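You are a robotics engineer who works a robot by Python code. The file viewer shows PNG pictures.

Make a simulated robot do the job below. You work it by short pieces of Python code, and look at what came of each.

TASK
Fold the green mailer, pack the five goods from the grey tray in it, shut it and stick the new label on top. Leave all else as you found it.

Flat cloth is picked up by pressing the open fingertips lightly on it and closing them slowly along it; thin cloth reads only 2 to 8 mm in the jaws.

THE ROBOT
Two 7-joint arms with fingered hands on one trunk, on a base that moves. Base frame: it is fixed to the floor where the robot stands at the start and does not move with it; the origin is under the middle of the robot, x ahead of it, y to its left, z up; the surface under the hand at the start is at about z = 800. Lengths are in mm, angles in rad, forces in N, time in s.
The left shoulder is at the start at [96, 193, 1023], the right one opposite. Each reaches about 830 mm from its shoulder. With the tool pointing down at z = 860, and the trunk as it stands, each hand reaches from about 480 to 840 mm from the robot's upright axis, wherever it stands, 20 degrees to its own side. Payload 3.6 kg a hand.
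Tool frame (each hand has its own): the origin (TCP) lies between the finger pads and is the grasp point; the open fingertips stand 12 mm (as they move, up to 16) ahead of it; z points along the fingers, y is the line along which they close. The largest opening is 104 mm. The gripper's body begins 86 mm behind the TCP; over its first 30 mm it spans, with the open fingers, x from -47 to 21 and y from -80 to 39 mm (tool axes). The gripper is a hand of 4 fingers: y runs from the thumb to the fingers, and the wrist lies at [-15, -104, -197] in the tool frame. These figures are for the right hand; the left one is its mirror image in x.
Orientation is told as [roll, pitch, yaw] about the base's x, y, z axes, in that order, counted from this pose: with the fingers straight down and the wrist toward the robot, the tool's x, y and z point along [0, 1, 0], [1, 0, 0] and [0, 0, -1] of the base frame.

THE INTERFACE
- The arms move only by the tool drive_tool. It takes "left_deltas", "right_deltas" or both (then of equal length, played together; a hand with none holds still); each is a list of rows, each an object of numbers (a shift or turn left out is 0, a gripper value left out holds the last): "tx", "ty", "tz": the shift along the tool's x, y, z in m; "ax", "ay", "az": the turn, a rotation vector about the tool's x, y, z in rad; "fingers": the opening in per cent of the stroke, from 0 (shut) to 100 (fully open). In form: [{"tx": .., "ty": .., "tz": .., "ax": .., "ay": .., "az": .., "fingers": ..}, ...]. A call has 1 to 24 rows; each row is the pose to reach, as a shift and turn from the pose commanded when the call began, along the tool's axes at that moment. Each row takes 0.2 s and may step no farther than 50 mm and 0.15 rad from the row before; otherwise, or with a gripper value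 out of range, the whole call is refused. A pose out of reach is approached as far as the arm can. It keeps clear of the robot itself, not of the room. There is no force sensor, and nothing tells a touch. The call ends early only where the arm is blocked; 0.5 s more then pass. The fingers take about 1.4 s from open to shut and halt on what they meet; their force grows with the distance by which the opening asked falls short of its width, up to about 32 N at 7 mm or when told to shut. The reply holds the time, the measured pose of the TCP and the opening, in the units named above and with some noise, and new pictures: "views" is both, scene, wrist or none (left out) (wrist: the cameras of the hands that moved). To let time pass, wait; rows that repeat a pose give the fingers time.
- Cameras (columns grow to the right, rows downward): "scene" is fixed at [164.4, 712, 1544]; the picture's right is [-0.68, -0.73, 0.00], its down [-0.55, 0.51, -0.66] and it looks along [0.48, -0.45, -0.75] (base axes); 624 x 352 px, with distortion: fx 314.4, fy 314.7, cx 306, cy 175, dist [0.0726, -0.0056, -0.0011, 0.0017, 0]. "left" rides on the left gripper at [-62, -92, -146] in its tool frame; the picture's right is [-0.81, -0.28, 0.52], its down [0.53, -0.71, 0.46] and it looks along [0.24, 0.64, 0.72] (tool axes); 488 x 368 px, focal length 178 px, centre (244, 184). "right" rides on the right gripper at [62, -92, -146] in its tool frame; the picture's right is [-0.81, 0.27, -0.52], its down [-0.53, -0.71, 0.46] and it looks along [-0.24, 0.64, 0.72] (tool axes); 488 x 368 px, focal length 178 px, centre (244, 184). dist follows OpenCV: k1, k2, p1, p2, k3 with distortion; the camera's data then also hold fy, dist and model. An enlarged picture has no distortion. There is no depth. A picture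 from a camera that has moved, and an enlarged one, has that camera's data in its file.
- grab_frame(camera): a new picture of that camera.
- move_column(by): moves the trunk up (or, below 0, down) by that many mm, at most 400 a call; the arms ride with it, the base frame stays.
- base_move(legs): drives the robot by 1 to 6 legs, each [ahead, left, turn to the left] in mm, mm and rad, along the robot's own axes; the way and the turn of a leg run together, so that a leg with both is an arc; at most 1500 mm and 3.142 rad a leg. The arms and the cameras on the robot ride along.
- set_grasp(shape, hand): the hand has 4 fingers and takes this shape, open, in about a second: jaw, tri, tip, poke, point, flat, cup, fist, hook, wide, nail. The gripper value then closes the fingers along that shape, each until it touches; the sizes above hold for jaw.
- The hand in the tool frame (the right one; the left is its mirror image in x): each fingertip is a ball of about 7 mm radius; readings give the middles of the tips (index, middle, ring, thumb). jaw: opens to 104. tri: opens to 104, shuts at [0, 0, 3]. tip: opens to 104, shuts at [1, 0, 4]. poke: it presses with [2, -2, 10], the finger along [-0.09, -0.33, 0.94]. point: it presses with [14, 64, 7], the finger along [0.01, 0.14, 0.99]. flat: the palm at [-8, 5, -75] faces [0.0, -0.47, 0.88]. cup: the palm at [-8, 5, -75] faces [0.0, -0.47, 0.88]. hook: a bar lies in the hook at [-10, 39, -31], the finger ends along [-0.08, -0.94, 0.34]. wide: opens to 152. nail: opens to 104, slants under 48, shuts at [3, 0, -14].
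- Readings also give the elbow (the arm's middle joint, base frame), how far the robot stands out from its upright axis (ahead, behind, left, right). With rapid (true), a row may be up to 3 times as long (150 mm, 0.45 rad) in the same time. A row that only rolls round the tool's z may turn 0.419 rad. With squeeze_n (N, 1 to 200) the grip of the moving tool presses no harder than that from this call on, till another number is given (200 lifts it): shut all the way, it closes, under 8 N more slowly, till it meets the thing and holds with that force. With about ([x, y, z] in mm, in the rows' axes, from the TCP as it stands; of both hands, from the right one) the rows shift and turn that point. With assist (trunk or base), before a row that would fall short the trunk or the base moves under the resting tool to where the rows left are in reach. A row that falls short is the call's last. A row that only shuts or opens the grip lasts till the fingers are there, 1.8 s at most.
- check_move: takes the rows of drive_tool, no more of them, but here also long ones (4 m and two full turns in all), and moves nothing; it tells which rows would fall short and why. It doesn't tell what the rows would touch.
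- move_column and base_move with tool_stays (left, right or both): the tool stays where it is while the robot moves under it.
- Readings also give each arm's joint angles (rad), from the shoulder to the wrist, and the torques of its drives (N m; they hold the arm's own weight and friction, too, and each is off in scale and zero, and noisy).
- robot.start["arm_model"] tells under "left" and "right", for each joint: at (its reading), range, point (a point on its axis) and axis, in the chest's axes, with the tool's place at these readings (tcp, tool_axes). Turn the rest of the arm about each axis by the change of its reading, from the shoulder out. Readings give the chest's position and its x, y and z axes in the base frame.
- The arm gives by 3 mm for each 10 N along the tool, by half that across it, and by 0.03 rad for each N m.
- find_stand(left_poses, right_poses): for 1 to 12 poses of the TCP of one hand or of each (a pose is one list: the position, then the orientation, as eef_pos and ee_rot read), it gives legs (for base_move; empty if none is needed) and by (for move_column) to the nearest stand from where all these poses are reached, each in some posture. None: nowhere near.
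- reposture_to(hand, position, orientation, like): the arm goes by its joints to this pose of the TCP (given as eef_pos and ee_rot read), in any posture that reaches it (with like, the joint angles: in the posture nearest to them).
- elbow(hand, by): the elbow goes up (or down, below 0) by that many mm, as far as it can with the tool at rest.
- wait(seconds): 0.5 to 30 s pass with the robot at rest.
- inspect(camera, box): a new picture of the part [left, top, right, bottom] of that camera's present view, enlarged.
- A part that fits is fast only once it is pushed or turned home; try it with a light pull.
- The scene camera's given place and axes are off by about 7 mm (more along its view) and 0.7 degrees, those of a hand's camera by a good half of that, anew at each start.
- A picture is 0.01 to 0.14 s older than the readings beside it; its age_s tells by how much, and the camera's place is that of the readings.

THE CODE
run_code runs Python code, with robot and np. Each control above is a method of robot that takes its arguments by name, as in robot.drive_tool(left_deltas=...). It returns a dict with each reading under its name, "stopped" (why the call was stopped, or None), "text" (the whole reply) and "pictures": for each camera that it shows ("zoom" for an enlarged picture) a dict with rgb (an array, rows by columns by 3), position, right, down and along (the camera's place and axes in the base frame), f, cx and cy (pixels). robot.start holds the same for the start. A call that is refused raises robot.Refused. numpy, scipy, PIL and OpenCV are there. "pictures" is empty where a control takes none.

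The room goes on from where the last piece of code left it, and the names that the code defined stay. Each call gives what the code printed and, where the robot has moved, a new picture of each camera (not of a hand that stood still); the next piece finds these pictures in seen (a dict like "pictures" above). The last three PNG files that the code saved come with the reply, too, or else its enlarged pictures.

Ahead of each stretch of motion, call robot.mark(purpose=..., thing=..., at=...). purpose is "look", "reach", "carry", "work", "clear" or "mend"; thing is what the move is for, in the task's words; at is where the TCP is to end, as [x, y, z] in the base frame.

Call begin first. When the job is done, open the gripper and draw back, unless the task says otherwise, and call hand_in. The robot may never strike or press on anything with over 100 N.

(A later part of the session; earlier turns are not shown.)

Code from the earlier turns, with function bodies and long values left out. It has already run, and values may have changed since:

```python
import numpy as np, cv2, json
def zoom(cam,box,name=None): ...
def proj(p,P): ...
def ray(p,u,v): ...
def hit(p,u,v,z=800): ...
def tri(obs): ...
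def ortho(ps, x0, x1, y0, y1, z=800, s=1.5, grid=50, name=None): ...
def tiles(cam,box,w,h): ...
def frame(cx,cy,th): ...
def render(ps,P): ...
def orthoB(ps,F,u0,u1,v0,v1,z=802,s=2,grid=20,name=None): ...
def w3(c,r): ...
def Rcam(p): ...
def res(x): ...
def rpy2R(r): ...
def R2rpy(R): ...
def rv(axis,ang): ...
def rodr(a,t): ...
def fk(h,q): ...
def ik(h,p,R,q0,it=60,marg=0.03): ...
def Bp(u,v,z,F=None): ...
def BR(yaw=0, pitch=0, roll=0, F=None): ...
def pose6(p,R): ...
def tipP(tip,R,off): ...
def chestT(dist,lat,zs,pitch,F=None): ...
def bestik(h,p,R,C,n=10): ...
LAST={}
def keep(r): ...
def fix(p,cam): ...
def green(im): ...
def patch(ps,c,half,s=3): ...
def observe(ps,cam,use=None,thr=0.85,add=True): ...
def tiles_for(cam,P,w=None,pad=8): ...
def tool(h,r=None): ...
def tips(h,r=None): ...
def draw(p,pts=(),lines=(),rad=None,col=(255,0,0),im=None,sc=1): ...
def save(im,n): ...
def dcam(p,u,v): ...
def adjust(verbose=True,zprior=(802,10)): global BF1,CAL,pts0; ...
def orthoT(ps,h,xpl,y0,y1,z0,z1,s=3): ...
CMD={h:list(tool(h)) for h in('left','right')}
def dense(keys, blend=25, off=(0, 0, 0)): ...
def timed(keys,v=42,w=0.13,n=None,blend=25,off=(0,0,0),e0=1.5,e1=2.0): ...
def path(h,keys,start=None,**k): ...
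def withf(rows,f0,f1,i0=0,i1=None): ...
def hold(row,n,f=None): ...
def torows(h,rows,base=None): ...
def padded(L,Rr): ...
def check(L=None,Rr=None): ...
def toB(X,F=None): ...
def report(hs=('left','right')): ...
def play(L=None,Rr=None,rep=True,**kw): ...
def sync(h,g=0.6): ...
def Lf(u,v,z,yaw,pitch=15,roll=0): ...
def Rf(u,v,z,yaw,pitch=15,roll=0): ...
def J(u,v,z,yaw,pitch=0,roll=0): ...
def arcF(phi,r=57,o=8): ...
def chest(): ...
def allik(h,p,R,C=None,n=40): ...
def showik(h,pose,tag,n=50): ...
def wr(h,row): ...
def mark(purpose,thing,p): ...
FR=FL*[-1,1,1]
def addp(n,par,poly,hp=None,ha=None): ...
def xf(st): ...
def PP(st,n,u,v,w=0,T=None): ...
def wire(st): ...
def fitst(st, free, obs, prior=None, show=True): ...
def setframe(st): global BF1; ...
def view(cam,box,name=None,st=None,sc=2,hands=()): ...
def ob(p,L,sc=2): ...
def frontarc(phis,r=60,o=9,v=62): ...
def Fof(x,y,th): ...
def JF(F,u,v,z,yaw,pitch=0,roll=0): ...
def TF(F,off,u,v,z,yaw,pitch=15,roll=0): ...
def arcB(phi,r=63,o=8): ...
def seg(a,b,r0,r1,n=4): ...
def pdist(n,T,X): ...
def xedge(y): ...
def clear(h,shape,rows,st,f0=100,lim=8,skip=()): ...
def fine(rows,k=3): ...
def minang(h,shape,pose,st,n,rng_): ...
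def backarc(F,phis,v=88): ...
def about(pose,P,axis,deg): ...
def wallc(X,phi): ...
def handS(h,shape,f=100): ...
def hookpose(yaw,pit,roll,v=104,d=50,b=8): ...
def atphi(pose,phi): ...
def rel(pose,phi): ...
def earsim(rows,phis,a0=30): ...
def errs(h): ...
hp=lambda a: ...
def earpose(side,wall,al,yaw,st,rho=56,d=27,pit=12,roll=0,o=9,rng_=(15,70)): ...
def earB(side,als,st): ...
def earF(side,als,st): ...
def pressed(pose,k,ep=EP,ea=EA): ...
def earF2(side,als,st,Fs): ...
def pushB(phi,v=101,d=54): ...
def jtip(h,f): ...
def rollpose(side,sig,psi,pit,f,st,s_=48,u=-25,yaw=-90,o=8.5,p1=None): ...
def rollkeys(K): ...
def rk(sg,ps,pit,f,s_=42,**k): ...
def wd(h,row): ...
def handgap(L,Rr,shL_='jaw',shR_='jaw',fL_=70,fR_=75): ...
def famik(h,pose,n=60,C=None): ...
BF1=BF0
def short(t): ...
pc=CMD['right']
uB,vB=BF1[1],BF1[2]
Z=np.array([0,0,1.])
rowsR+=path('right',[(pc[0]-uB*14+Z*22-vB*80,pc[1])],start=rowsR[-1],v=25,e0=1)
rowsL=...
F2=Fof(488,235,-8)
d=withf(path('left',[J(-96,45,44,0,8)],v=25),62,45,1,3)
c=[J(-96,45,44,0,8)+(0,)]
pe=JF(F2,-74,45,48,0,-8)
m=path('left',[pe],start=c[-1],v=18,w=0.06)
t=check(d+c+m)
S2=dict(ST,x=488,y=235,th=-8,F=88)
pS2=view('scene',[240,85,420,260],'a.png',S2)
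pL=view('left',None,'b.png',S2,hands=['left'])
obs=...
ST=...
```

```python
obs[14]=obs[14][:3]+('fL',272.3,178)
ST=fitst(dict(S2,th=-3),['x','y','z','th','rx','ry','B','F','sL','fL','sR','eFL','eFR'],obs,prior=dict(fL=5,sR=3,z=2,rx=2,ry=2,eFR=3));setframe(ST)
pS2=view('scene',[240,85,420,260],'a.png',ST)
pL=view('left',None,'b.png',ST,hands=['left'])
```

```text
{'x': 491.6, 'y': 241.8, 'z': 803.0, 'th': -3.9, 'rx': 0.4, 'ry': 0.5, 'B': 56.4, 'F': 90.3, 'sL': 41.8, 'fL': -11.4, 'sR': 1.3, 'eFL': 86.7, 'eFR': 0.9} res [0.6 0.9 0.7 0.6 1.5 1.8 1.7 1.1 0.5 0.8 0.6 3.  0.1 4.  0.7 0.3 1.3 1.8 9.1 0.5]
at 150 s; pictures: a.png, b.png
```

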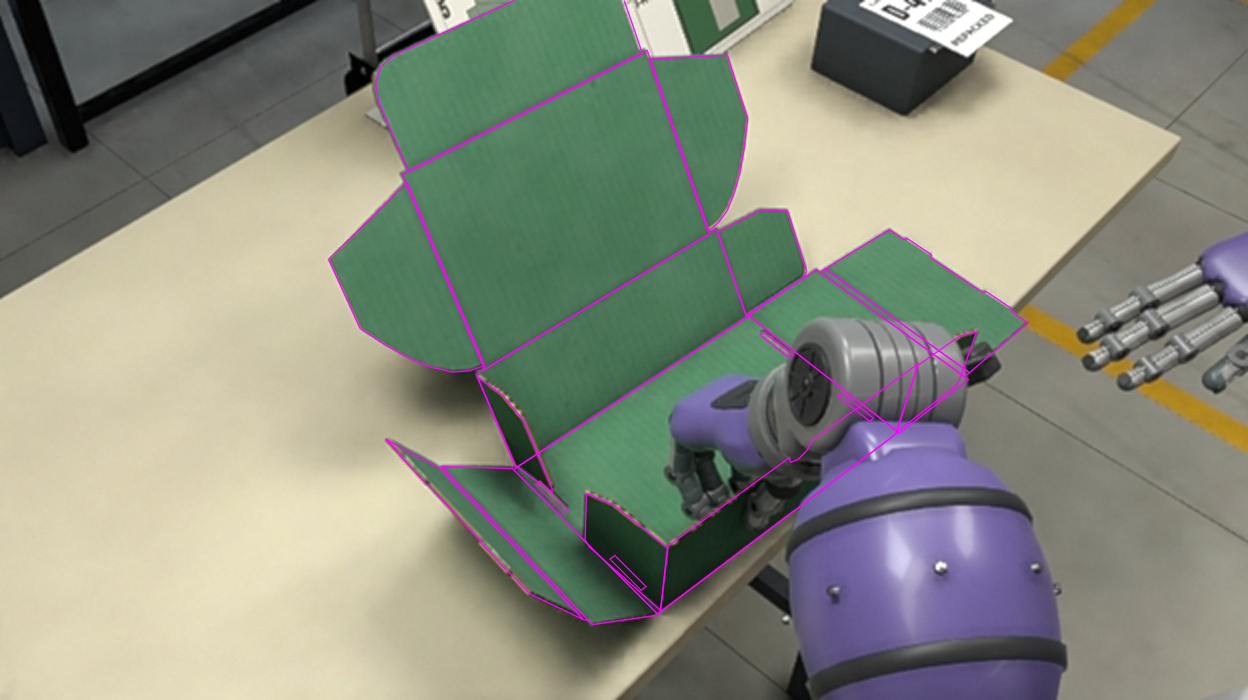

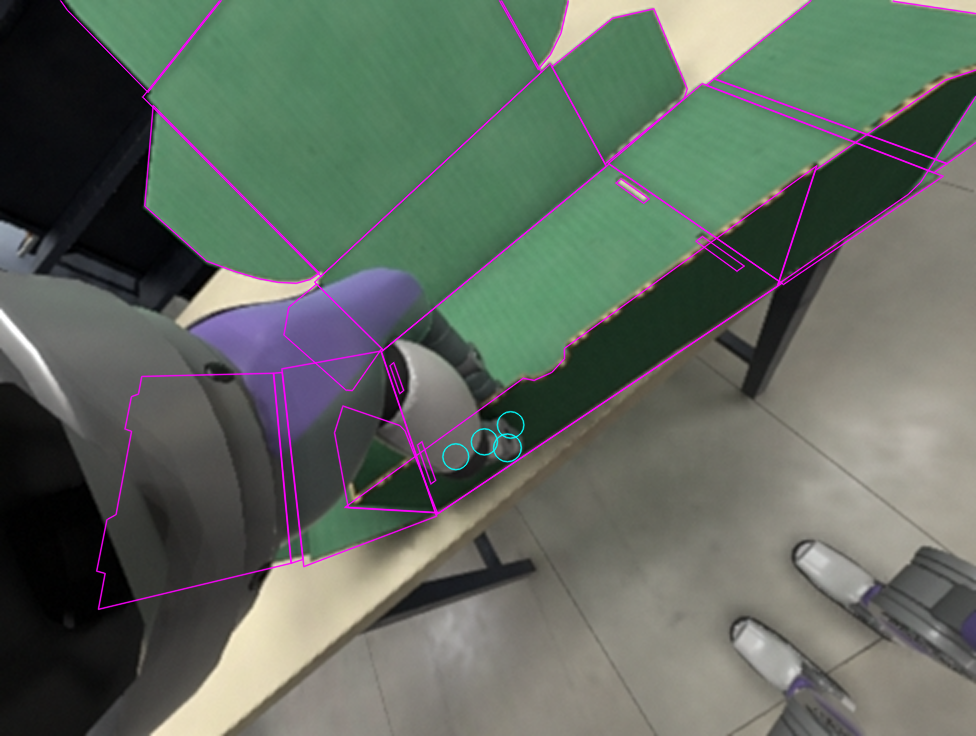

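```python
ST.update(z=802.3,rx=0,ry=0,sR=0,eFR=0)
uB,vB=BF1[1],BF1[2]
EPL=1.5*uB-1*vB+np.array([0,0,14.5]);EAL=-0.073*vB
HL=(CMD['left'][0].copy(),CMD['left'][1].copy())
rowsL=[pressed(HL,k,EPL,EAL)+(0,) for k in(0.2,0.45,0.7,0.9)]
eF=earF2('R',[-14,0,20,45,70,95,120,145,165],ST,[90]*9)
print([toB(e[0]+e[1]@FR).round().tolist() for e in eF])
rowsR=path('right',[eF[0]],v=25)
print(clear('right','flat',fine(rowsR),ST,lim=12))
t=check(rowsL,rowsR+[e+(None,) for e in eF[1:]]);print(t);assert 'short' not in t
mark('reach','right front ear',rowsR[-1][0]);play(rowsL,rowsR)
pS2=view('scene',[240,85,420,260],'a.png',ST)
pL=view('left',None,'b.png',ST,hands=['right']);pR=view('right',None,'c.png',ST)
```

```text
[[-115.0, -151.0, 28.0], [-102.0, -155.0, 29.0], [-83.0, -158.0, 29.0], [-58.0, -154.0, 30.0], [-34.0, -143.0, 31.0], [-20.0, -122.0, 32.0], [-17.0, -94.0, 32.0], [-24.0, -64.0, 32.0], [-37.0, -47.0, 32.0]]

right hand would fall short: row 10, 11, 12, 13, 14 (row 10: joint 3, 7 at its end (1 is at the shoulder); short by 26.0 mm and 0.087 rad; another posture of the arm reaches the last pose; with assist the robot looks for a place from which the rows are in reach)
Traceback (most recent call last):
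  File "code100", line 11, in <module>
    t=check(rowsL,rowsR+[e+(None,) for e in eF[1:]]);print(t);assert 'short' not in t
                                                                     ^^^^^^^^^^^^^^^^
AssertionError
at 150 s; pictures: scene
```

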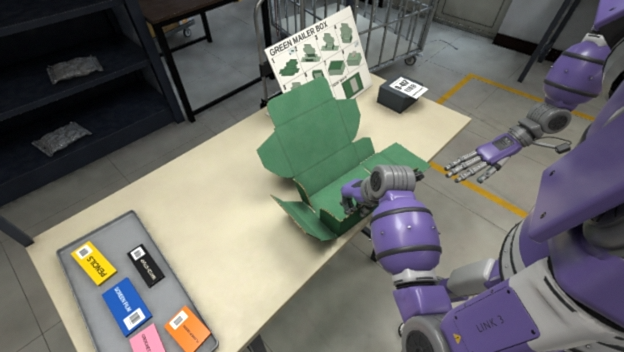

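```python
def fkw(h,q):
    C=chest();p,R,P,A=fk(h,q);return C[0]+C[1]@p,C[1]@R,C[0]+P@C[1].T
def ikw(h,pose,q0):
    C=chest();return ik(h,C[1].T@(pose[0]-C[0]),C[1].T@pose[1],q0,it=100)
def jpath(h,q1,n=20,q0=None):
    q0=np.array(LAST[h+'_joint angles']) if q0 is None else q0
    return [fkw(h,q0+t*(q1-q0))[:2]+(None,) for t in np.linspace(0,1,n)]
pre=Rf(-128,-178,45,66,12)
famik('right',pre,n=50)
for q0 in([0.1,0.8,-0.3,1.8,-1.5,0.7,1.5],[0.1,0.8,-0.3,1.8,1.6,-0.6,-1.5]):
    q,e=ikw('right',pre,q0);print(q.round(2),e)
    rows=jpath('right',q);print([toB(r[0]+r[1]@FR).round().tolist() for r in rows[::2]]);print(clear('right','flat',rows,ST,lim=25))
```

```text
0.03 [-0.12 -0.37  1.11  2.01  0.91 -1.86 -1.86] [-417. -189.  211.]
   0.46 [-0.58  0.06  0.56  2.01  1.3  -1.25 -1.56] [-494. -343.  260.]
   0.32 [-0.84  0.7   0.15  2.01  1.69 -0.52 -1.5 ] [-430. -502.  352.]
   0.51 [ 0.66  1.42 -1.96  2.   -1.71 -0.49  2.4 ] [-200. -532.  434.]
   0.11 [-0.25 -0.29  0.95  2.01 -2.12  1.72  1.38] [-446. -221.  218.]
   0.49 [-0.6   0.09  0.54  2.01 -1.82  1.21  1.59] [-494. -352.  264.]
   0.29 [-0.86  0.94 -0.01  2.01 -1.13  0.27  1.46] [-376. -534.  383.]
   0.31 [-0.85  1.07 -0.11  2.01 -0.65  0.16  1.05] [-343. -544.  398.]
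   0.33 [-0.82  1.14 -0.19  2.01 -0.09  0.13  0.53] [-323. -548.  405.]
   0.37 [-0.78  1.21 -0.27  2.01  0.45  0.14  0.02] [-305. -550.  411.]
   0.51 [-0.64  1.31 -0.49  2.01  1.02  0.23 -0.48] [-272. -549.  421.]
   0.03 [ 2.94  1.73  2.13  2.01  1.29  0.36 -0.68] [-235. -543.  429.]
   0.51 [-0.07  1.42 -1.17  2.01  1.32  0.38 -0.7 ] [-229. -541.  430.]
   0.51 [ 0.49  1.43 -1.77  2.01  1.4   0.47 -0.74] [-207. -535.  433.]
   0.03 [ 1.16  1.35 -2.54  2.01  1.52  0.62 -0.77] [-169. -517.  436.]
[-0.86  0.85  0.05  2.   -1.28  0.36  1.56] 2.6149518081975307e-05
[[-148.0, -227.0, 64.0], [-144.0, -196.0, 49.0], [-144.0, -162.0, 38.0], [-146.0, -130.0, 32.0], [-148.0, -103.0, 29.0], [-148.0, -85.0, 30.0], [-145.0, -79.0, 33.0], [-139.0, -88.0, 35.0], [-132.0, -113.0, 38.0], [-128.0, -153.0, 42.0]]
ring-eFR:24.8@18
[-0.86  0.88  0.04  2.01  1.89 -0.33 -1.6 ] 2.8323227956177538e-05
[[-148.0, -227.0, 64.0], [-106.0, -216.0, 43.0], [-84.0, -207.0, 14.0], [-82.0, -197.0, -17.0], [-100.0, -185.0, -44.0], [-129.0, -169.0, -58.0], [-157.0, -150.0, -55.0], [-172.0, -135.0, -35.0], [-167.0, -134.0, -5.0], [-144.0, -156.0, 28.0]]
middle-eFR:7.7@5 middle-sR:-3.9@5 middle-iR:-0.7@5 middle-pR:-1.4@5 middle-table:14.8@5 ring-sR:5.9@6 ring-pR:0.8@6 ring-iR:-8.5@6 ring-table:2.3@6 index-sR:21.9@5 ring-eFR:20.3@6
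at 150 s; pictures: none, as the robot has not moved
```

```python
pre=Rf(-120,-158,34,65,12)
q,e=ikw('right',pre,[-0.6,0.5,0.25,1.9,-1.6,0.8,1.6]);print(q.round(2),e)
rows=jpath('right',q);print([toB(r[0]+r[1]@FR).round().tolist() for r in rows[::2]]);print(clear('right','flat',rows,ST,lim=35))
print(handgap([tuple(CMD['left'])+(0,)]*20,rows,'jaw','flat'))
# follow the fold in my own model
qq=q
for e_ in eF+earB('R',[0,45,90,165],ST):
    qq,e=ikw('right',e_,qq);print(qq.round(2),round(e,4),wd('right',e_))
```

```text
[-0.72  0.44  0.22  1.99 -1.7   0.74  1.73] 0.00016103201228259966
[[-148.0, -227.0, 64.0], [-148.0, -173.0, 49.0], [-152.0, -115.0, 41.0], [-156.0, -62.0, 43.0], [-155.0, -20.0, 51.0], [-146.0, 6.0, 60.0], [-131.0, 11.0, 66.0], [-115.0, -8.0, 65.0], [-106.0, -52.0, 55.0], [-110.0, -118.0, 41.0]]
ring-F:0.7@16 palm-F:26.3@15 palm-eFR:24.5@16 middle-F:19.4@17 ring-eFR:6.6@18 middle-eFR:24@18
[228, 213, 198, 181, 155, 131, 110, 89, 70, 55, 43, 35, 33, 33, 40, 56, 80, 110, 145, 187]
[-0.69  0.44  0.2   1.98 -1.72  0.74  1.74] 0.0 379
[-0.65  0.46  0.2   1.95 -1.71  0.75  1.75] 0.0 385
[-0.55  0.54  0.19  1.88 -1.64  0.84  1.71] 0.0001 403
[-0.39  0.63  0.13  1.76 -1.59  0.95  1.67] 0.0004 427
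[-0.2   0.68  0.04  1.64 -1.56  1.06  1.62] 0.0004 453
[-0.01  0.68 -0.07  1.53 -1.57  1.16  1.58] 0.0003 474
[ 0.18  0.66 -0.2   1.42 -1.59  1.26  1.52] 0.0002 494
[ 0.32  0.61 -0.3   1.33 -1.62  1.35  1.47] 0.0002 509
[ 0.35  0.58 -0.34  1.34 -1.65  1.37  1.47] 0.0 508
[ 0.8   0.59 -0.38  0.54 -1.59  1.5   1.07] 0.0916 631
[ 0.48  0.7  -0.25  0.97 -1.49  1.38  1.34] 0.0 558
[ 0.12  0.76 -0.14  1.47 -1.51  1.09  1.69] 0.0001 485
[-0.05  0.58 -0.24  1.79 -2.18  0.64  2.51] 0.0 422
at 150 s; pictures: none, as the robot has not moved
```

```python
pre=Rf(-138,-182,42,65,12)
q,e=ikw('right',pre,[-0.8,0.75,0.1,2.0,-1.45,0.45,1.6]);print(q.round(2),e)
rows=jpath('right',q);cc=clear('right','flat',rows,ST,lim=35);print(cc, min(handgap([tuple(CMD['left'])+(0,)]*20,rows,'jaw','flat')))
assert clear('right','flat',rows,ST,lim=20)==''
mark('work','green mailer, hold it down',HL[0]);play(rowsL)
mark('reach','right front ear',pre[0])
r=keep(robot.reposture_to(hand='right',position=[float(a) for a in pre[0]],orientation=[float(a) for a in R2rpy(pre[1])],like=[float(a) for a in q]));print(r['stopped'])
CMD['right']=[pre[0].copy(),pre[1].copy()];report()
pS2=view('scene',[240,85,420,260],'a.png',ST)
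pL=view('left',None,'b.png',ST,hands=['right']);pR=view('right',None,'c.png',ST)
```

```text
[-0.87  0.71  0.13  2.   -1.39  0.46  1.58] 0.0001243696279031623
ring-F:31.4@16 ring-eFR:30.6@17 98
left tcpB [-72.6  41.2  46.9] err [ 2.3 -3.1 11.9] [-0.007 -0.014  0.001] gap 0.0 tips [[-5.8, 4.0, 3.8], [9.4, 3.0, 2.6], [27.4, 1.4, -1.1], [-0.7, -8.1, 1.1]]
   tipsB [[-69.8, 35.1, 42.5], [-69.5, 50.3, 43.7], [-69.1, 68.4, 47.4], [-80.8, 41.0, 47.4]]
   q [0.393, 0.297, -0.817, 1.918, 0.168, -1.431, 0.497] tau [0.78, 2.3, -0.09, -2.63, 0.43, -1.26, -0.25] elbowB [-377.  207.  211.]
t 150.6 chest [89.3, 194.4, 1306.7]
None
left tcpB [-72.5  42.1  46.3] err [ 2.5 -2.2 11.3] [-0.005 -0.013  0.001] gap 0.0 tips [[-6.4, 3.6, 2.7], [9.2, 2.6, 2.7], [27.4, 1.4, -1.1], [-1.9, -7.7, 2.0]]
   tipsB [[-69.9, 35.5, 43.0], [-69.8, 51.1, 43.1], [-69.0, 69.3, 46.9], [-80.5, 40.7, 45.8]]
   q [0.4, 0.297, -0.815, 1.93, 0.164, -1.443, 0.497] tau [0.72, 2.13, -0.36, -2.51, 0.34, -0.98, -0.19] elbowB [-377.  210.  208.]
right tcpB [-189.4 -267.9    1.5] err [ 0.6 -0.2 -0.5] [0.002 0.001 0.002] gap 0.1 tips [[10.9, 92.6, -19.9], [-11.7, 106.0, -20.3], [-31.8, 97.0, -24.0], [40.0, 55.9, -46.8]]
   tipsB [[-162.9, -185.0, 40.4], [-136.9, -182.7, 43.5], [-122.7, -199.8, 45.2], [-206.7, -210.4, 59.0]]
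   q [-0.881, 0.735, 0.124, 2.012, -1.353, 0.445, 1.562] tau [-4.37, 3.56, 3.81, 3.35, 0.2, 0.3, 0.04] elbowB [-428. -510.  366.]
t 154.5 chest [91.6, 195.5, 1303.9]
at 155 s; pictures: scene, right, left, a.png, b.png, c.png
```

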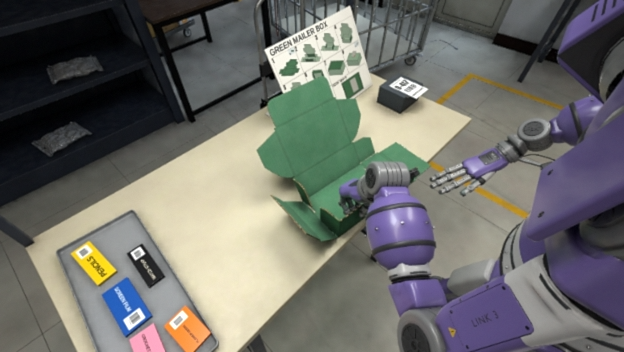

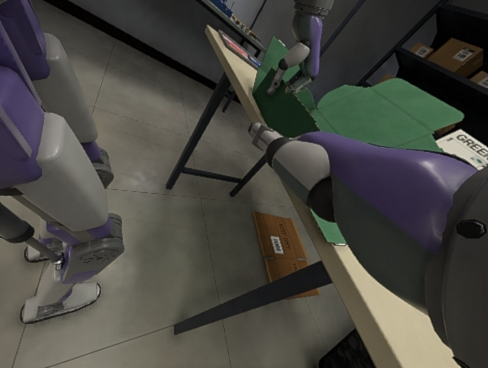

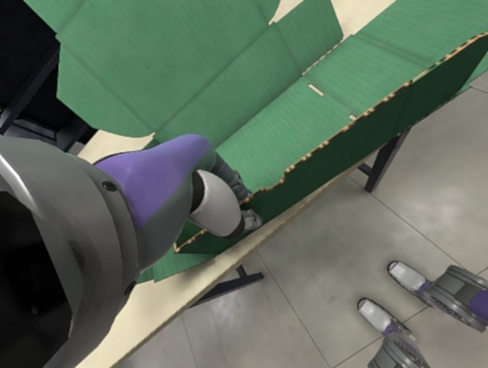

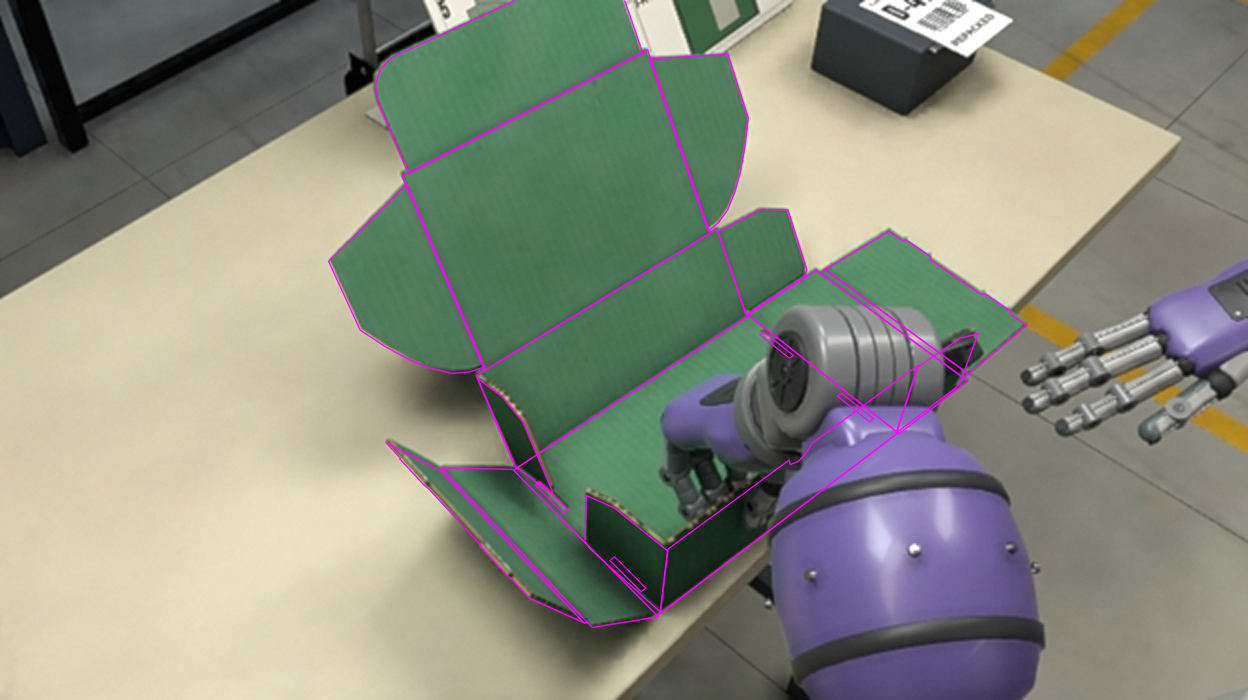

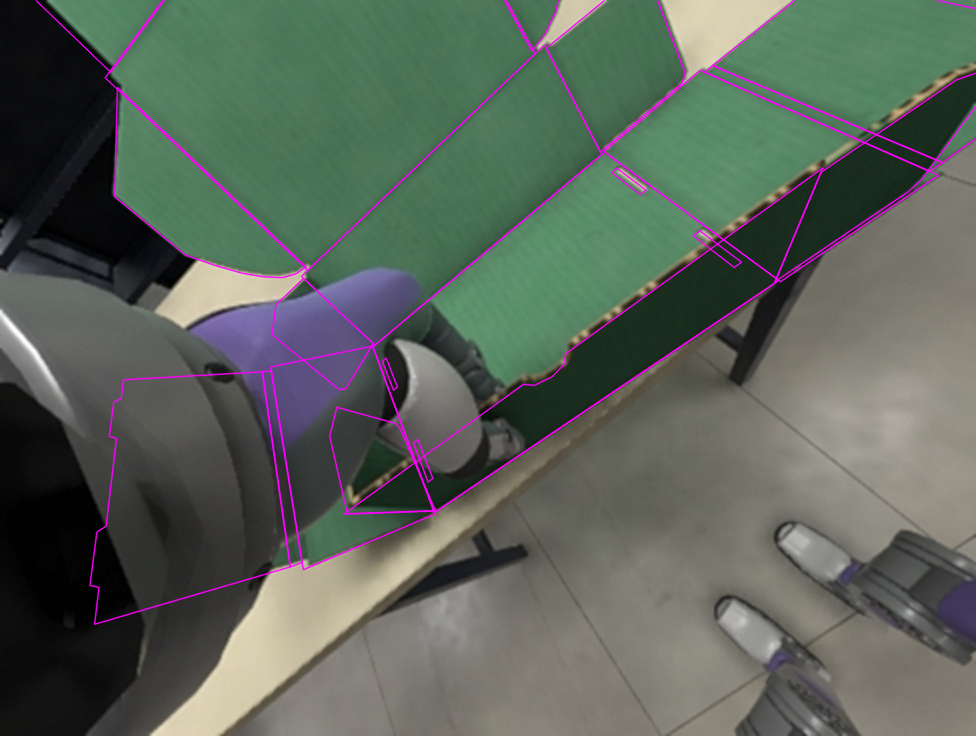

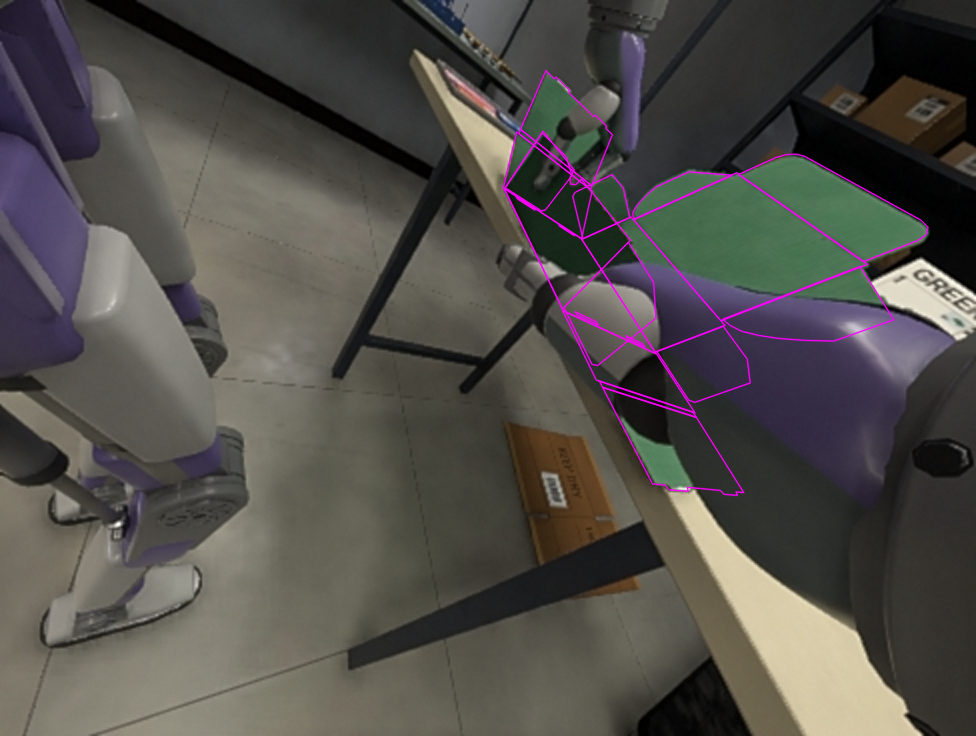

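```python
als=[-10,0,20,45,70,95,120,145,160,170]
eF=earF2('R',als,ST,[90]*len(als))
FRo=FR
r1=path('right',eF,v=20,w=0.09,blend=6,off=FR)
def earB2(als,st,Bs=None): return [earpose('R','B',a,np.interp(a,[10,90,160],[-90,-80,-58]),dict(st,B=(st['B'] if Bs is None else Bs[i])),pit=np.interp(a,[0,70],[5,12])) for i,a in enumerate(als)]
alsB=[-22,0,20,45,70,95,120,145,160,172]
eB=earB2(alsB,ST,[56,56,57,57,57,57,56,54,52,51])
print([toB(e[0]+e[1]@FR).round().tolist() for e in eB])
back=earF2('R',[145,120,95],ST,[90]*3)
k2=back+[Rf(-5,-150,36,92,10),Rf(40,-218,38,88,4),Rf(125,-218,32,88,2),eB[0]]
r2=path('right',k2,start=r1[-1],v=36,w=0.12,blend=12,off=FR)
print(len(r1),len(r2))
print('fold',clear('right','flat',fine(r1),ST,lim=10,skip=('eFR',)))
print('on',clear('right','flat',fine(r2),dict(ST,eFR=86),lim=10,skip=('eFR',)))
print(handgap([tuple(CMD['left'])+(0,)]*len(r1),r1,'jaw','flat'))
print([wd('right',r) for r in r2])
print(check(None,r1+r2+[e+(None,) for e in eB]))
```

```text
[[139.0, -153.0, 7.0], [122.0, -161.0, 18.0], [105.0, -162.0, 29.0], [83.0, -156.0, 42.0], [59.0, -142.0, 52.0], [45.0, -122.0, 56.0], [45.0, -96.0, 54.0], [54.0, -70.0, 47.0], [63.0, -57.0, 39.0], [69.0, -48.0, 32.0]]
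16 13
fold thumb-F:-1.1@45
on thumb-F:5.7@0 index-eBR:8.6@30 index-table:1.1@36 middle-table:-0.6@36 ring-table:4.5@36 thumb-eBR:8@36
[202, 193, 180, 180, 179, 175, 171, 165, 156, 145, 130, 115, 98, 80, 68, 65]
[506, 501, 489, 476, 483, 491, 500, 520, 543, 566, 575, 583, 586]
every row is in reach
at 155 s; pictures: scene
```

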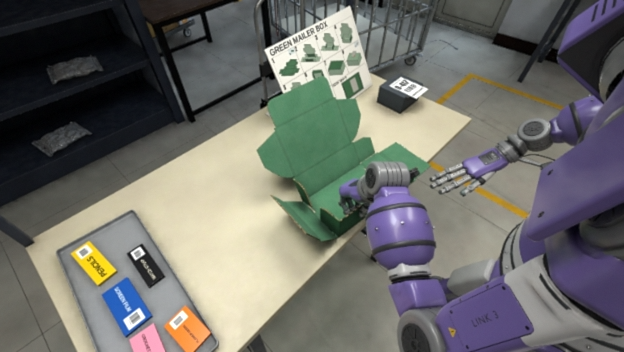

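```python
def earF3(als,st): return [earpose('R','F',a,np.interp(a,[0,90,170],[-65,-90,-120]),st,d=30) for a in als]
eF=earF3(als,ST)
r1=path('right',eF,v=20,w=0.09,blend=6,off=FR)
k2=earF3([145,120,95],ST)+[Rf(-5,-150,36,92,10),Rf(40,-218,38,88,4),Rf(125,-218,34,88,2),Rf(128,-168,27,90,4)]
r2=path('right',k2,start=r1[-1],v=34,w=0.12,blend=12,off=FR)
print('fold',clear('right','flat',fine(r1),ST,lim=10,skip=('eFR',)))
print('on',clear('right','flat',fine(r2),dict(ST,eFR=86),lim=10,skip=('eFR',)))
t=check(None,r1+r2);assert 'short' not in t,t
mark('work','right front ear',r1[-1][0]);play(None,r1)
pL=view('left',None,'b.png',dict(ST,eFR=170),hands=['right'])
```

```text
fold thumb-F:5.7@48
on thumb-F:7.8@0 index-eBR:-4.3@36
right tcpB [  -4.  -135.    -8.2] err [ 0.3  1.  -0.3] [0.002 0.001 0.002] gap 96.0 tips [[11.0, 95.8, -25.0], [-10.7, 106.9, -19.6], [-32.9, 96.8, -24.3], [40.0, 55.9, -46.8]]
   tipsB [[-57.8, -64.0, 36.4], [-45.0, -42.8, 33.5], [-20.4, -41.0, 35.9], [-61.0, -116.3, 49.3]]
   q [0.522, 0.63, -0.602, 1.211, -1.506, 1.36, 1.363] tau [14.63, 4.72, 5.96, 3.39, 0.67, 0.76, 0.02] elbowB [-157. -375.  267.]
t 158.4 chest [87.4, 194.6, 1307.7]
at 158 s; pictures: scene, right, b.png
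```

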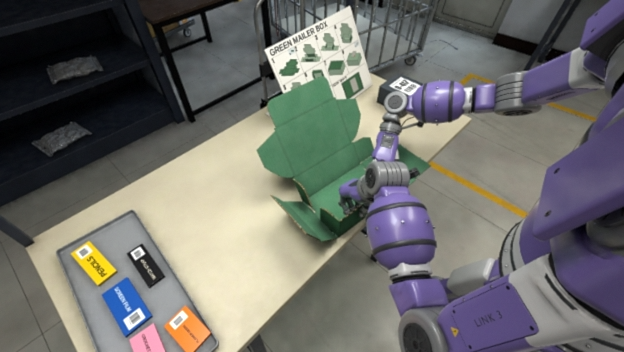

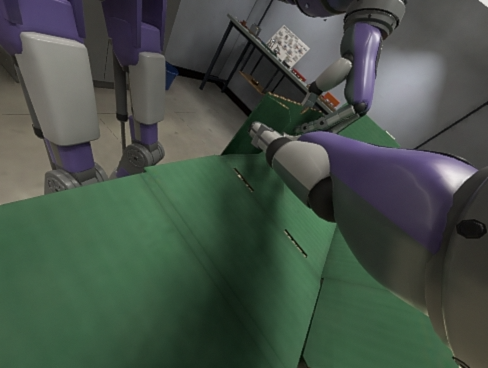

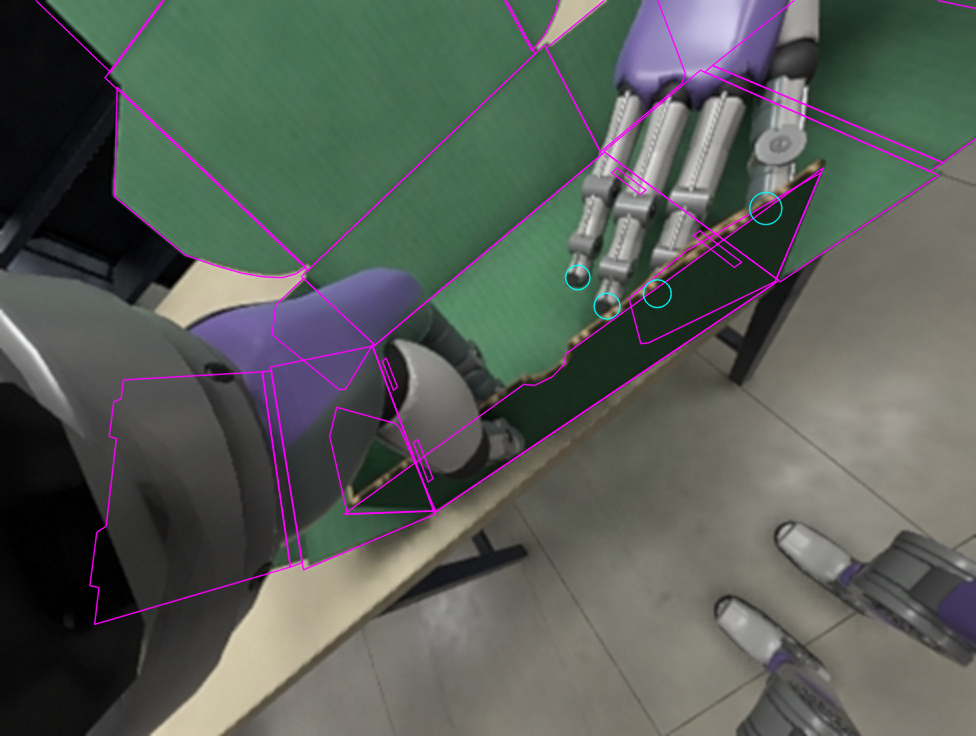

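```python
k2=earF3([145,120,95],ST)+[Rf(-5,-150,36,92,10),Rf(40,-216,38,86,4),Rf(140,-214,34,85,0),Rf(141,-162,30,88,3)]
r2=path('right',k2,v=34,w=0.12,blend=12,off=FR)
cc=clear('right','flat',fine(r2),dict(ST,eFR=86),lim=12,skip=('eFR',));print('on',cc,[wd('right',r) for r in r2])
t=check(None,r2);assert 'short' not in t,t
assert ':-' not in cc
mark('reach','right back ear',r2[-1][0]);play(None,r2)
ST['eFR']=86
pS2=view('scene',[240,85,420,260],'a.png',ST,hands=['right'])
pL=view('left',None,'b.png',ST,hands=['right'])
```

```text
on thumb-F:7.6@0 index-eBR:0.9@39 [522, 514, 503, 490, 477, 482, 488, 494, 509, 529, 550, 561, 564, 565]
right tcpB [ 126.1 -266.1    7.3] err [-0.3  0.3  1.2] [ 0.001  0.004 -0.   ] gap 0.0 tips [[11.0, 95.8, -25.0], [-10.7, 106.9, -19.6], [-32.9, 96.8, -24.3], [40.0, 55.9, -46.8]]
   tipsB [[118.6, -171.4, 37.4], [140.6, -160.8, 32.5], [162.5, -172.0, 36.6], [88.2, -211.4, 57.2]]
   q [0.642, 0.747, -0.471, 0.909, -1.506, 1.218, 1.518] tau [16.11, 7.73, 6.66, 3.31, 0.52, 0.29, -0.02] elbowB [-132. -398.  303.]
t 161.8 chest [88.6, 196.1, 1305.7]
at 162 s; pictures: scene, right, a.png, b.png
```

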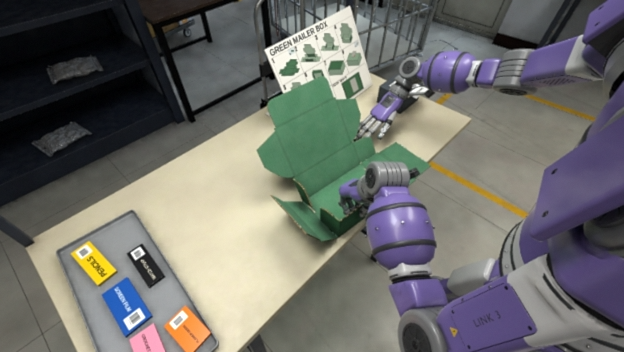

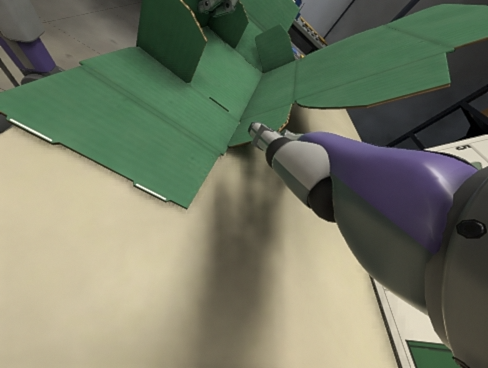

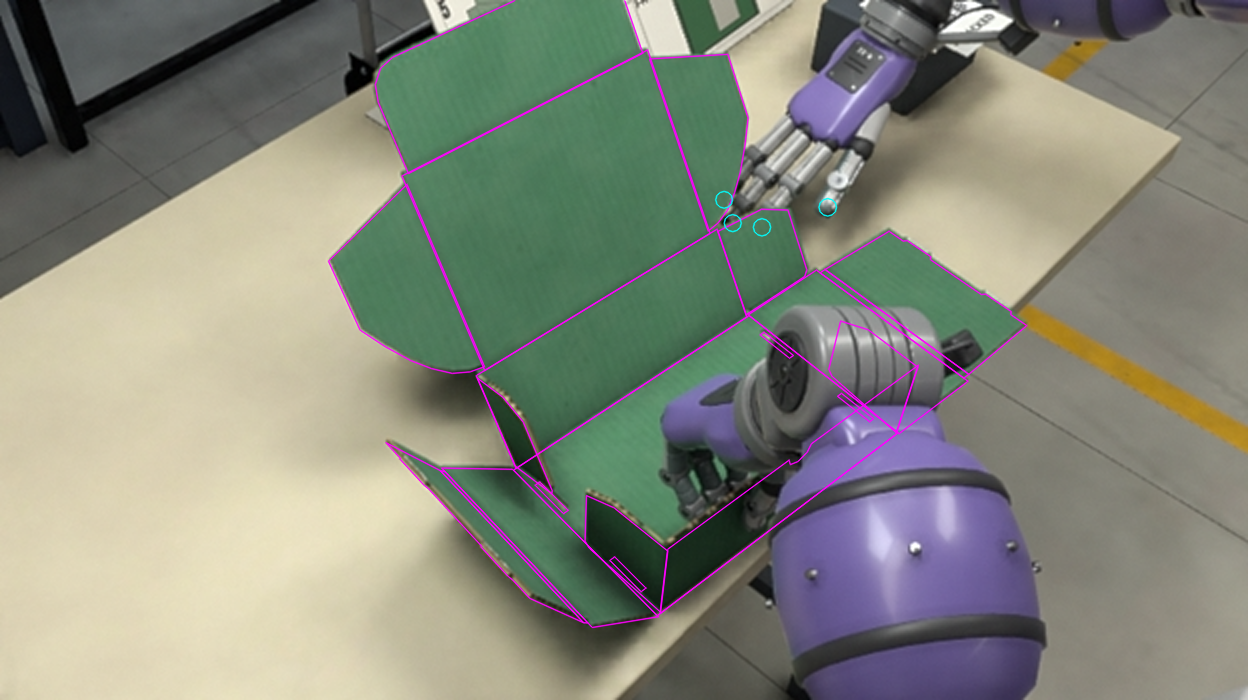

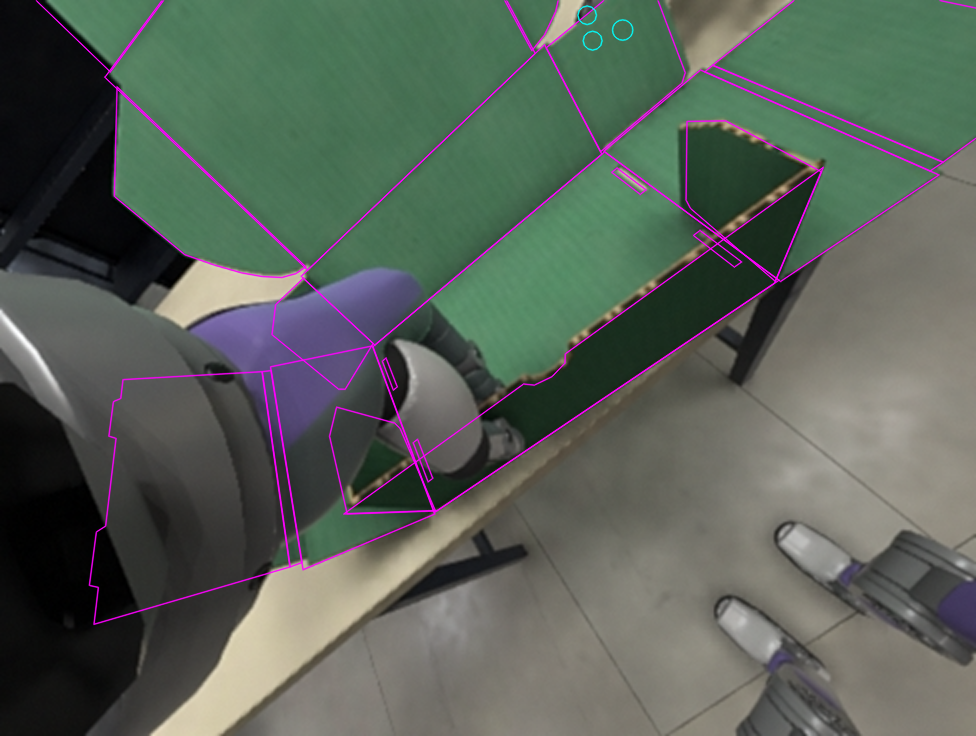

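```python
ST['eFR']=88
def earB2(als,st,Bs): return [earpose('R','B',a,np.interp(a,[10,90,170],[-88,-80,-56]),dict(st,B=Bs[i]),pit=np.interp(a,[0,70],[4,12]),d=np.interp(a,[0,60],[34,27])) for i,a in enumerate(als)]
alsB=[20,45,70,95,120,145,160,172];Bs=[57,57,57,57,56,54,52,51]
eB=earB2(alsB,ST,Bs)
print([toB(e[0]+e[1]@FR).round().tolist() for e in eB])
for a,b,e in zip(alsB,Bs,eB): print(a,clear('right','flat',[e+(None,)],dict(ST,eBR=a,B=b),lim=10))
r1=path('right',eB,v=18,w=0.09,blend=6,off=FR)
print(len(r1),check(None,r1),handgap([tuple(CMD['left'])+(0,)]*len(r1),r1,'jaw','flat')[-1])
```

```text
[[108.0, -162.0, 33.0], [85.0, -156.0, 43.0], [60.0, -142.0, 52.0], [45.0, -122.0, 56.0], [45.0, -96.0, 54.0], [54.0, -70.0, 46.0], [63.0, -57.0, 39.0], [70.0, -48.0, 32.0]]
20 index-eBR:-0.9@0
45 index-eBR:-0.8@0 middle-eBR:6.2@0
70 index-eBR:1.1@0 middle-eBR:-1@0
95 index-eBR:9.6@0 middle-eBR:-1@0
120 index-eFR:7.5@0 middle-eBR:-1@0 ring-eBR:7.1@0 thumb-eFR:0.8@0
145 index-eFR:3.1@0 middle-eBR:-1@0 ring-eBR:1.3@0 thumb-eFR:-7.4@0
160 palm-eFR:4.2@0 index-eFR:1.9@0 middle-eBR:0.6@0 ring-eBR:-1@0 thumb-eFR:-9.9@0
172 palm-eFR:-4.5@0 index-eFR:1.7@0 middle-eBR:4@0 ring-B:7.9@0 ring-eBR:-0.9@0 thumb-eFR:-6.6@0
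15 every row is in reach 88
at 162 s; pictures: scene
```

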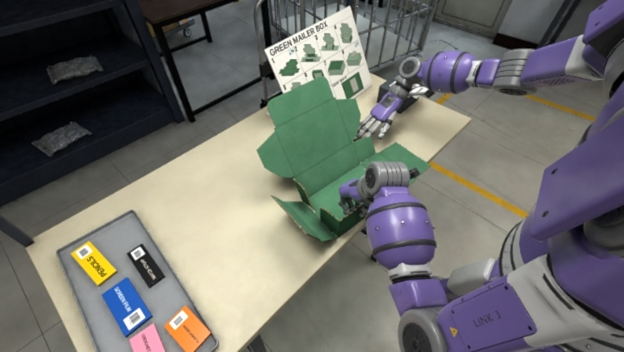

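```python
for yawE,pit in ((80,5),(85,5),(85,0),(90,0)):
    eB=[earpose('R','B',a,-np.interp(a,[10,90,170],[88,86,yawE]),dict(ST,B=b),pit=pit,d=np.interp(a,[0,60],[34,29])) for a,b in zip(alsB,Bs)]
    print(yawE,pit)
    for a,b,e in list(zip(alsB,Bs,eB))[3:]: print('  ',a,clear('right','flat',[e+(None,)],dict(ST,eBR=a,B=b),lim=12))
```

```text
80 5
   95 middle-eBR:-1@0 ring-eBR:8.8@0
   120 index-eFR:11.3@0 middle-eBR:-1@0 ring-eBR:1.7@0
   145 middle-eBR:3.5@0 ring-eBR:-1@0 thumb-eFR:-1.4@0
   160 middle-eBR:7.3@0 ring-eBR:-0.9@0 thumb-eFR:-0.4@0
   172 middle-eBR:10.2@0 ring-B:8.6@0 ring-eBR:-0.9@0 thumb-eFR:0.2@0
85 5
   95 middle-eBR:-1@0 ring-eBR:8.7@0
   120 index-eFR:11.2@0 middle-eBR:-1@0 ring-eBR:0.9@0
   145 middle-eBR:4.8@0 ring-eBR:-1@0 thumb-eFR:-2.6@0
   160 middle-eBR:8.6@0 ring-eBR:-0.9@0 thumb-eFR:-0.4@0
   172 middle-eBR:11.3@0 ring-B:8.7@0 ring-eBR:-0.9@0 thumb-eFR:1.3@0
85 0
   95 middle-eBR:-1@0 ring-eBR:8.2@0
   120 index-eFR:11.4@0 middle-eBR:-1@0 ring-eBR:0.7@0
   145 middle-eBR:4.7@0 ring-eBR:-1@0 thumb-eFR:1.2@0
   160 middle-eBR:8.3@0 ring-eBR:-0.9@0 thumb-eFR:4.1@0
   172 middle-eBR:10.9@0 ring-B:8.6@0 ring-eBR:-0.9@0 thumb-eFR:5.1@0
90 0
   95 middle-eBR:-1@0 ring-eBR:8.1@0
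   120 index-eFR:11@0 middle-eBR:-1@0 ring-eBR:-0@0
   145 middle-eBR:5.9@0 ring-eBR:-1@0 thumb-eFR:-0.5@0
   160 middle-eBR:9.5@0 ring-eBR:-0.9@0 thumb-eFR:2.4@0
   172 middle-eBR:11.9@0 ring-B:8.7@0 ring-eBR:-0.9@0 thumb-eFR:6.9@0
at 162 s; pictures: none, as the robot has not moved
```

```python
for yawE,pit,ro in ((80,0,12),(80,0,-12)):
    eB=[earpose('R','B',a,-np.interp(a,[10,90,170],[88,86,yawE]),dict(ST,B=b),pit=pit,roll=np.interp(a,[45,120],[0,ro]),d=np.interp(a,[0,60],[34,29])) for a,b in zip(alsB,Bs)]
    print(yawE,pit,ro)
    for a,b,e in list(zip(alsB,Bs,eB)): print('  ',a,clear('right','flat',[e+(None,)],dict(ST,eBR=a,B=b),lim=14))
```

```text
80 0 12
   20 index-eBR:-1.5@0 middle-eBR:13.6@0
   45 index-eBR:-0.8@0 middle-eBR:6.1@0
   70 index-eBR:2.7@0 middle-eBR:-1@0 ring-eBR:13.6@0
   95 index-eBR:12.3@0 middle-eBR:-1@0 ring-eBR:8.5@0
   120 index-eFR:9.5@0 middle-eBR:-1@0 ring-eBR:3.4@0 thumb-eFR:8.3@0
   145 index-eFR:11.8@0 middle-eBR:0.2@0 ring-eBR:-1@0 thumb-eFR:-8.2@0
   160 middle-eBR:3.2@0 ring-eBR:-0.9@0 thumb-eFR:-5.2@0
   172 middle-eBR:5.7@0 ring-B:8.4@0 ring-eBR:-0.9@0 thumb-eFR:-5.7@0
80 0 -12
   20 index-eBR:-1.5@0 middle-eBR:13.6@0
   45 index-eBR:-0.8@0 middle-eBR:6.1@0
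   70 index-eBR:2.2@0 middle-eBR:-1@0
   95 index-eBR:13.5@0 middle-eBR:-1@0 ring-eBR:8.2@0
   120 middle-eBR:-1@0 ring-eBR:-0.1@0
   145 middle-eBR:6.3@0 ring-eBR:-1@0
   160 middle-eBR:10.4@0 ring-eBR:-0.9@0
   172 middle-eBR:13.4@0 ring-B:8.7@0 ring-eBR:-0.9@0
at 162 s; pictures: none, as the robot has not moved
```

```python
def earB3(als,Bs): return [earpose('R','B',a,-np.interp(a,[10,90,170],[88,86,80]),dict(ST,B=b),pit=0,roll=np.interp(a,[45,120],[0,-12]),d=np.interp(a,[0,60],[34,29])) for a,b in zip(als,Bs)]
eB=earB3(alsB,Bs)
r1=path('right',eB,v=18,w=0.09,blend=6,off=FR)
t=check(None,r1);assert 'short' not in t,t
mark('work','right back ear',r1[-1][0]);play(None,r1)
S_=dict(ST,eBR=172,B=51)
pS2=view('scene',[270,110,400,220],'a.png',S_,hands=['right'])
pL=view('left',[200,0,440,180],'b.png',S_,hands=['right'])
```

```text
right tcpB [  28.5 -153.2   19.4] err [ 0.6 -0.3  0.2] [ 0.003 -0.004  0.005] gap 0.0 tips [[13.2, 95.4, -25.0], [-11.2, 105.6, -20.0], [-32.9, 98.0, -24.1], [40.0, 55.9, -46.8]]
   tipsB [[36.9, -58.0, 47.0], [61.1, -51.7, 37.1], [81.6, -62.9, 36.7], [8.7, -93.3, 73.6]]
   q [0.445, 0.756, -0.546, 1.466, -1.691, 1.094, 2.224] tau [14.67, 6.52, 8.03, 3.04, 0.4, 0.04, -0.04] elbowB [-170. -415.  280.]
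t 165.6 chest [89.0, 195.5, 1307.4]
at 166 s; pictures: scene, right, a.png, b.png
```

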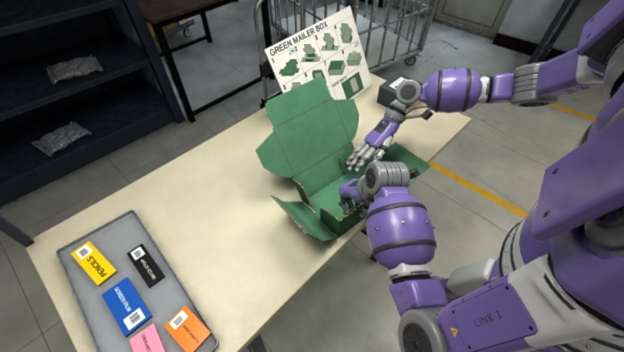

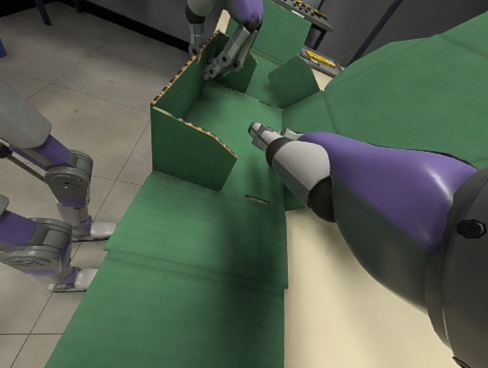

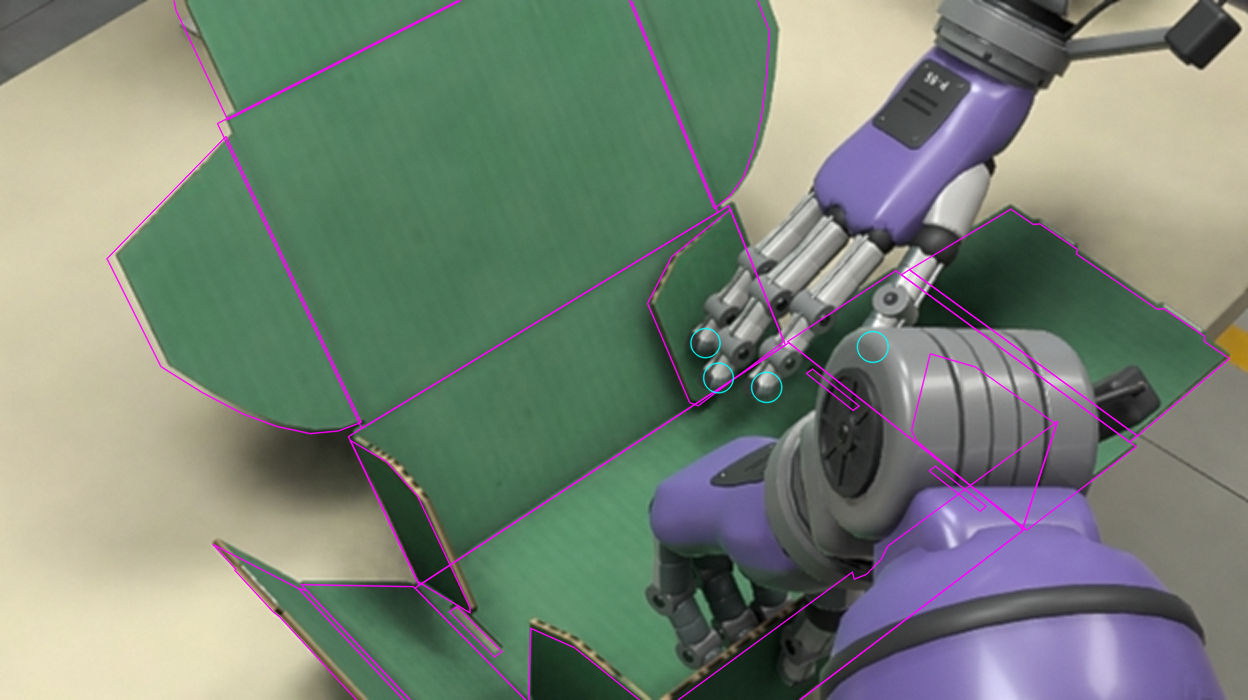

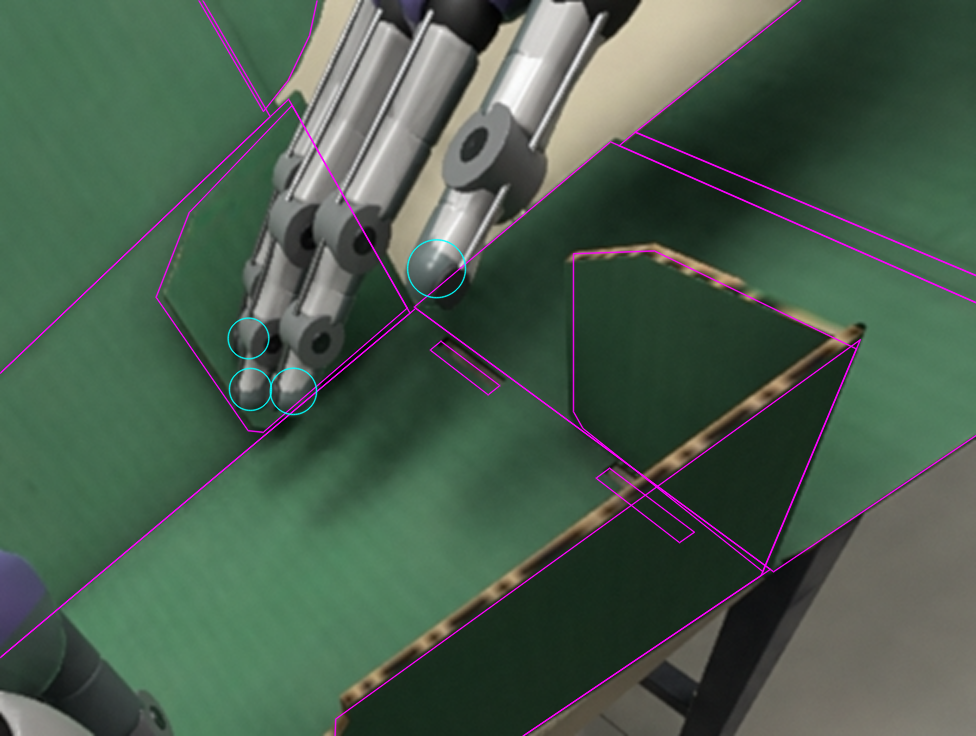

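```python
k2=earB3([145,120,95,78],[53]*4)+[Rf(52,-152,72,88,10,0),Rf(52,-148,118,90,22),Rf(48,-88,118,90,27)]
r2=path('right',k2,v=26,w=0.11,blend=10,off=FR)
S_=dict(ST,eBR=84,B=53)
print(len(r2),clear('right','flat',fine(r2)[14:],S_,lim=12))
t=check(None,r2);assert 'short' not in t,t
mark('reach','right ears, to hold both walls up',r2[-1][0]);play(None,r2)
pS2=view('scene',[270,110,400,220],'a.png',S_,hands=['right'])
pL=view('left',[200,0,440,180],'b.png',S_,hands=['right'])
pR=view('right',None,'c.png',S_)
```

```text
12 middle-eBR:11.6@0
right tcpB [  36.9 -173.4   53.2] err [-0.2  0.6 -0.3] [-0.003  0.002  0.001] gap 0.0 tips [[13.2, 95.4, -25.0], [-11.2, 105.6, -20.0], [-31.4, 94.5, -19.8], [40.0, 55.9, -46.8]]
   tipsB [[23.7, -99.5, 118.6], [48.1, -88.1, 118.7], [68.3, -97.9, 113.4], [-3.1, -144.7, 120.3]]
   q [0.248, 0.754, -0.258, 1.36, -1.185, 1.145, 1.492] tau [11.72, 7.61, 7.28, 3.45, 0.58, 0.29, 0.08] elbowB [-210. -433.  272.]
t 168.4 chest [89.0, 195.5, 1307.5]
at 168 s; pictures: scene, right, a.png, b.png, c.png
```

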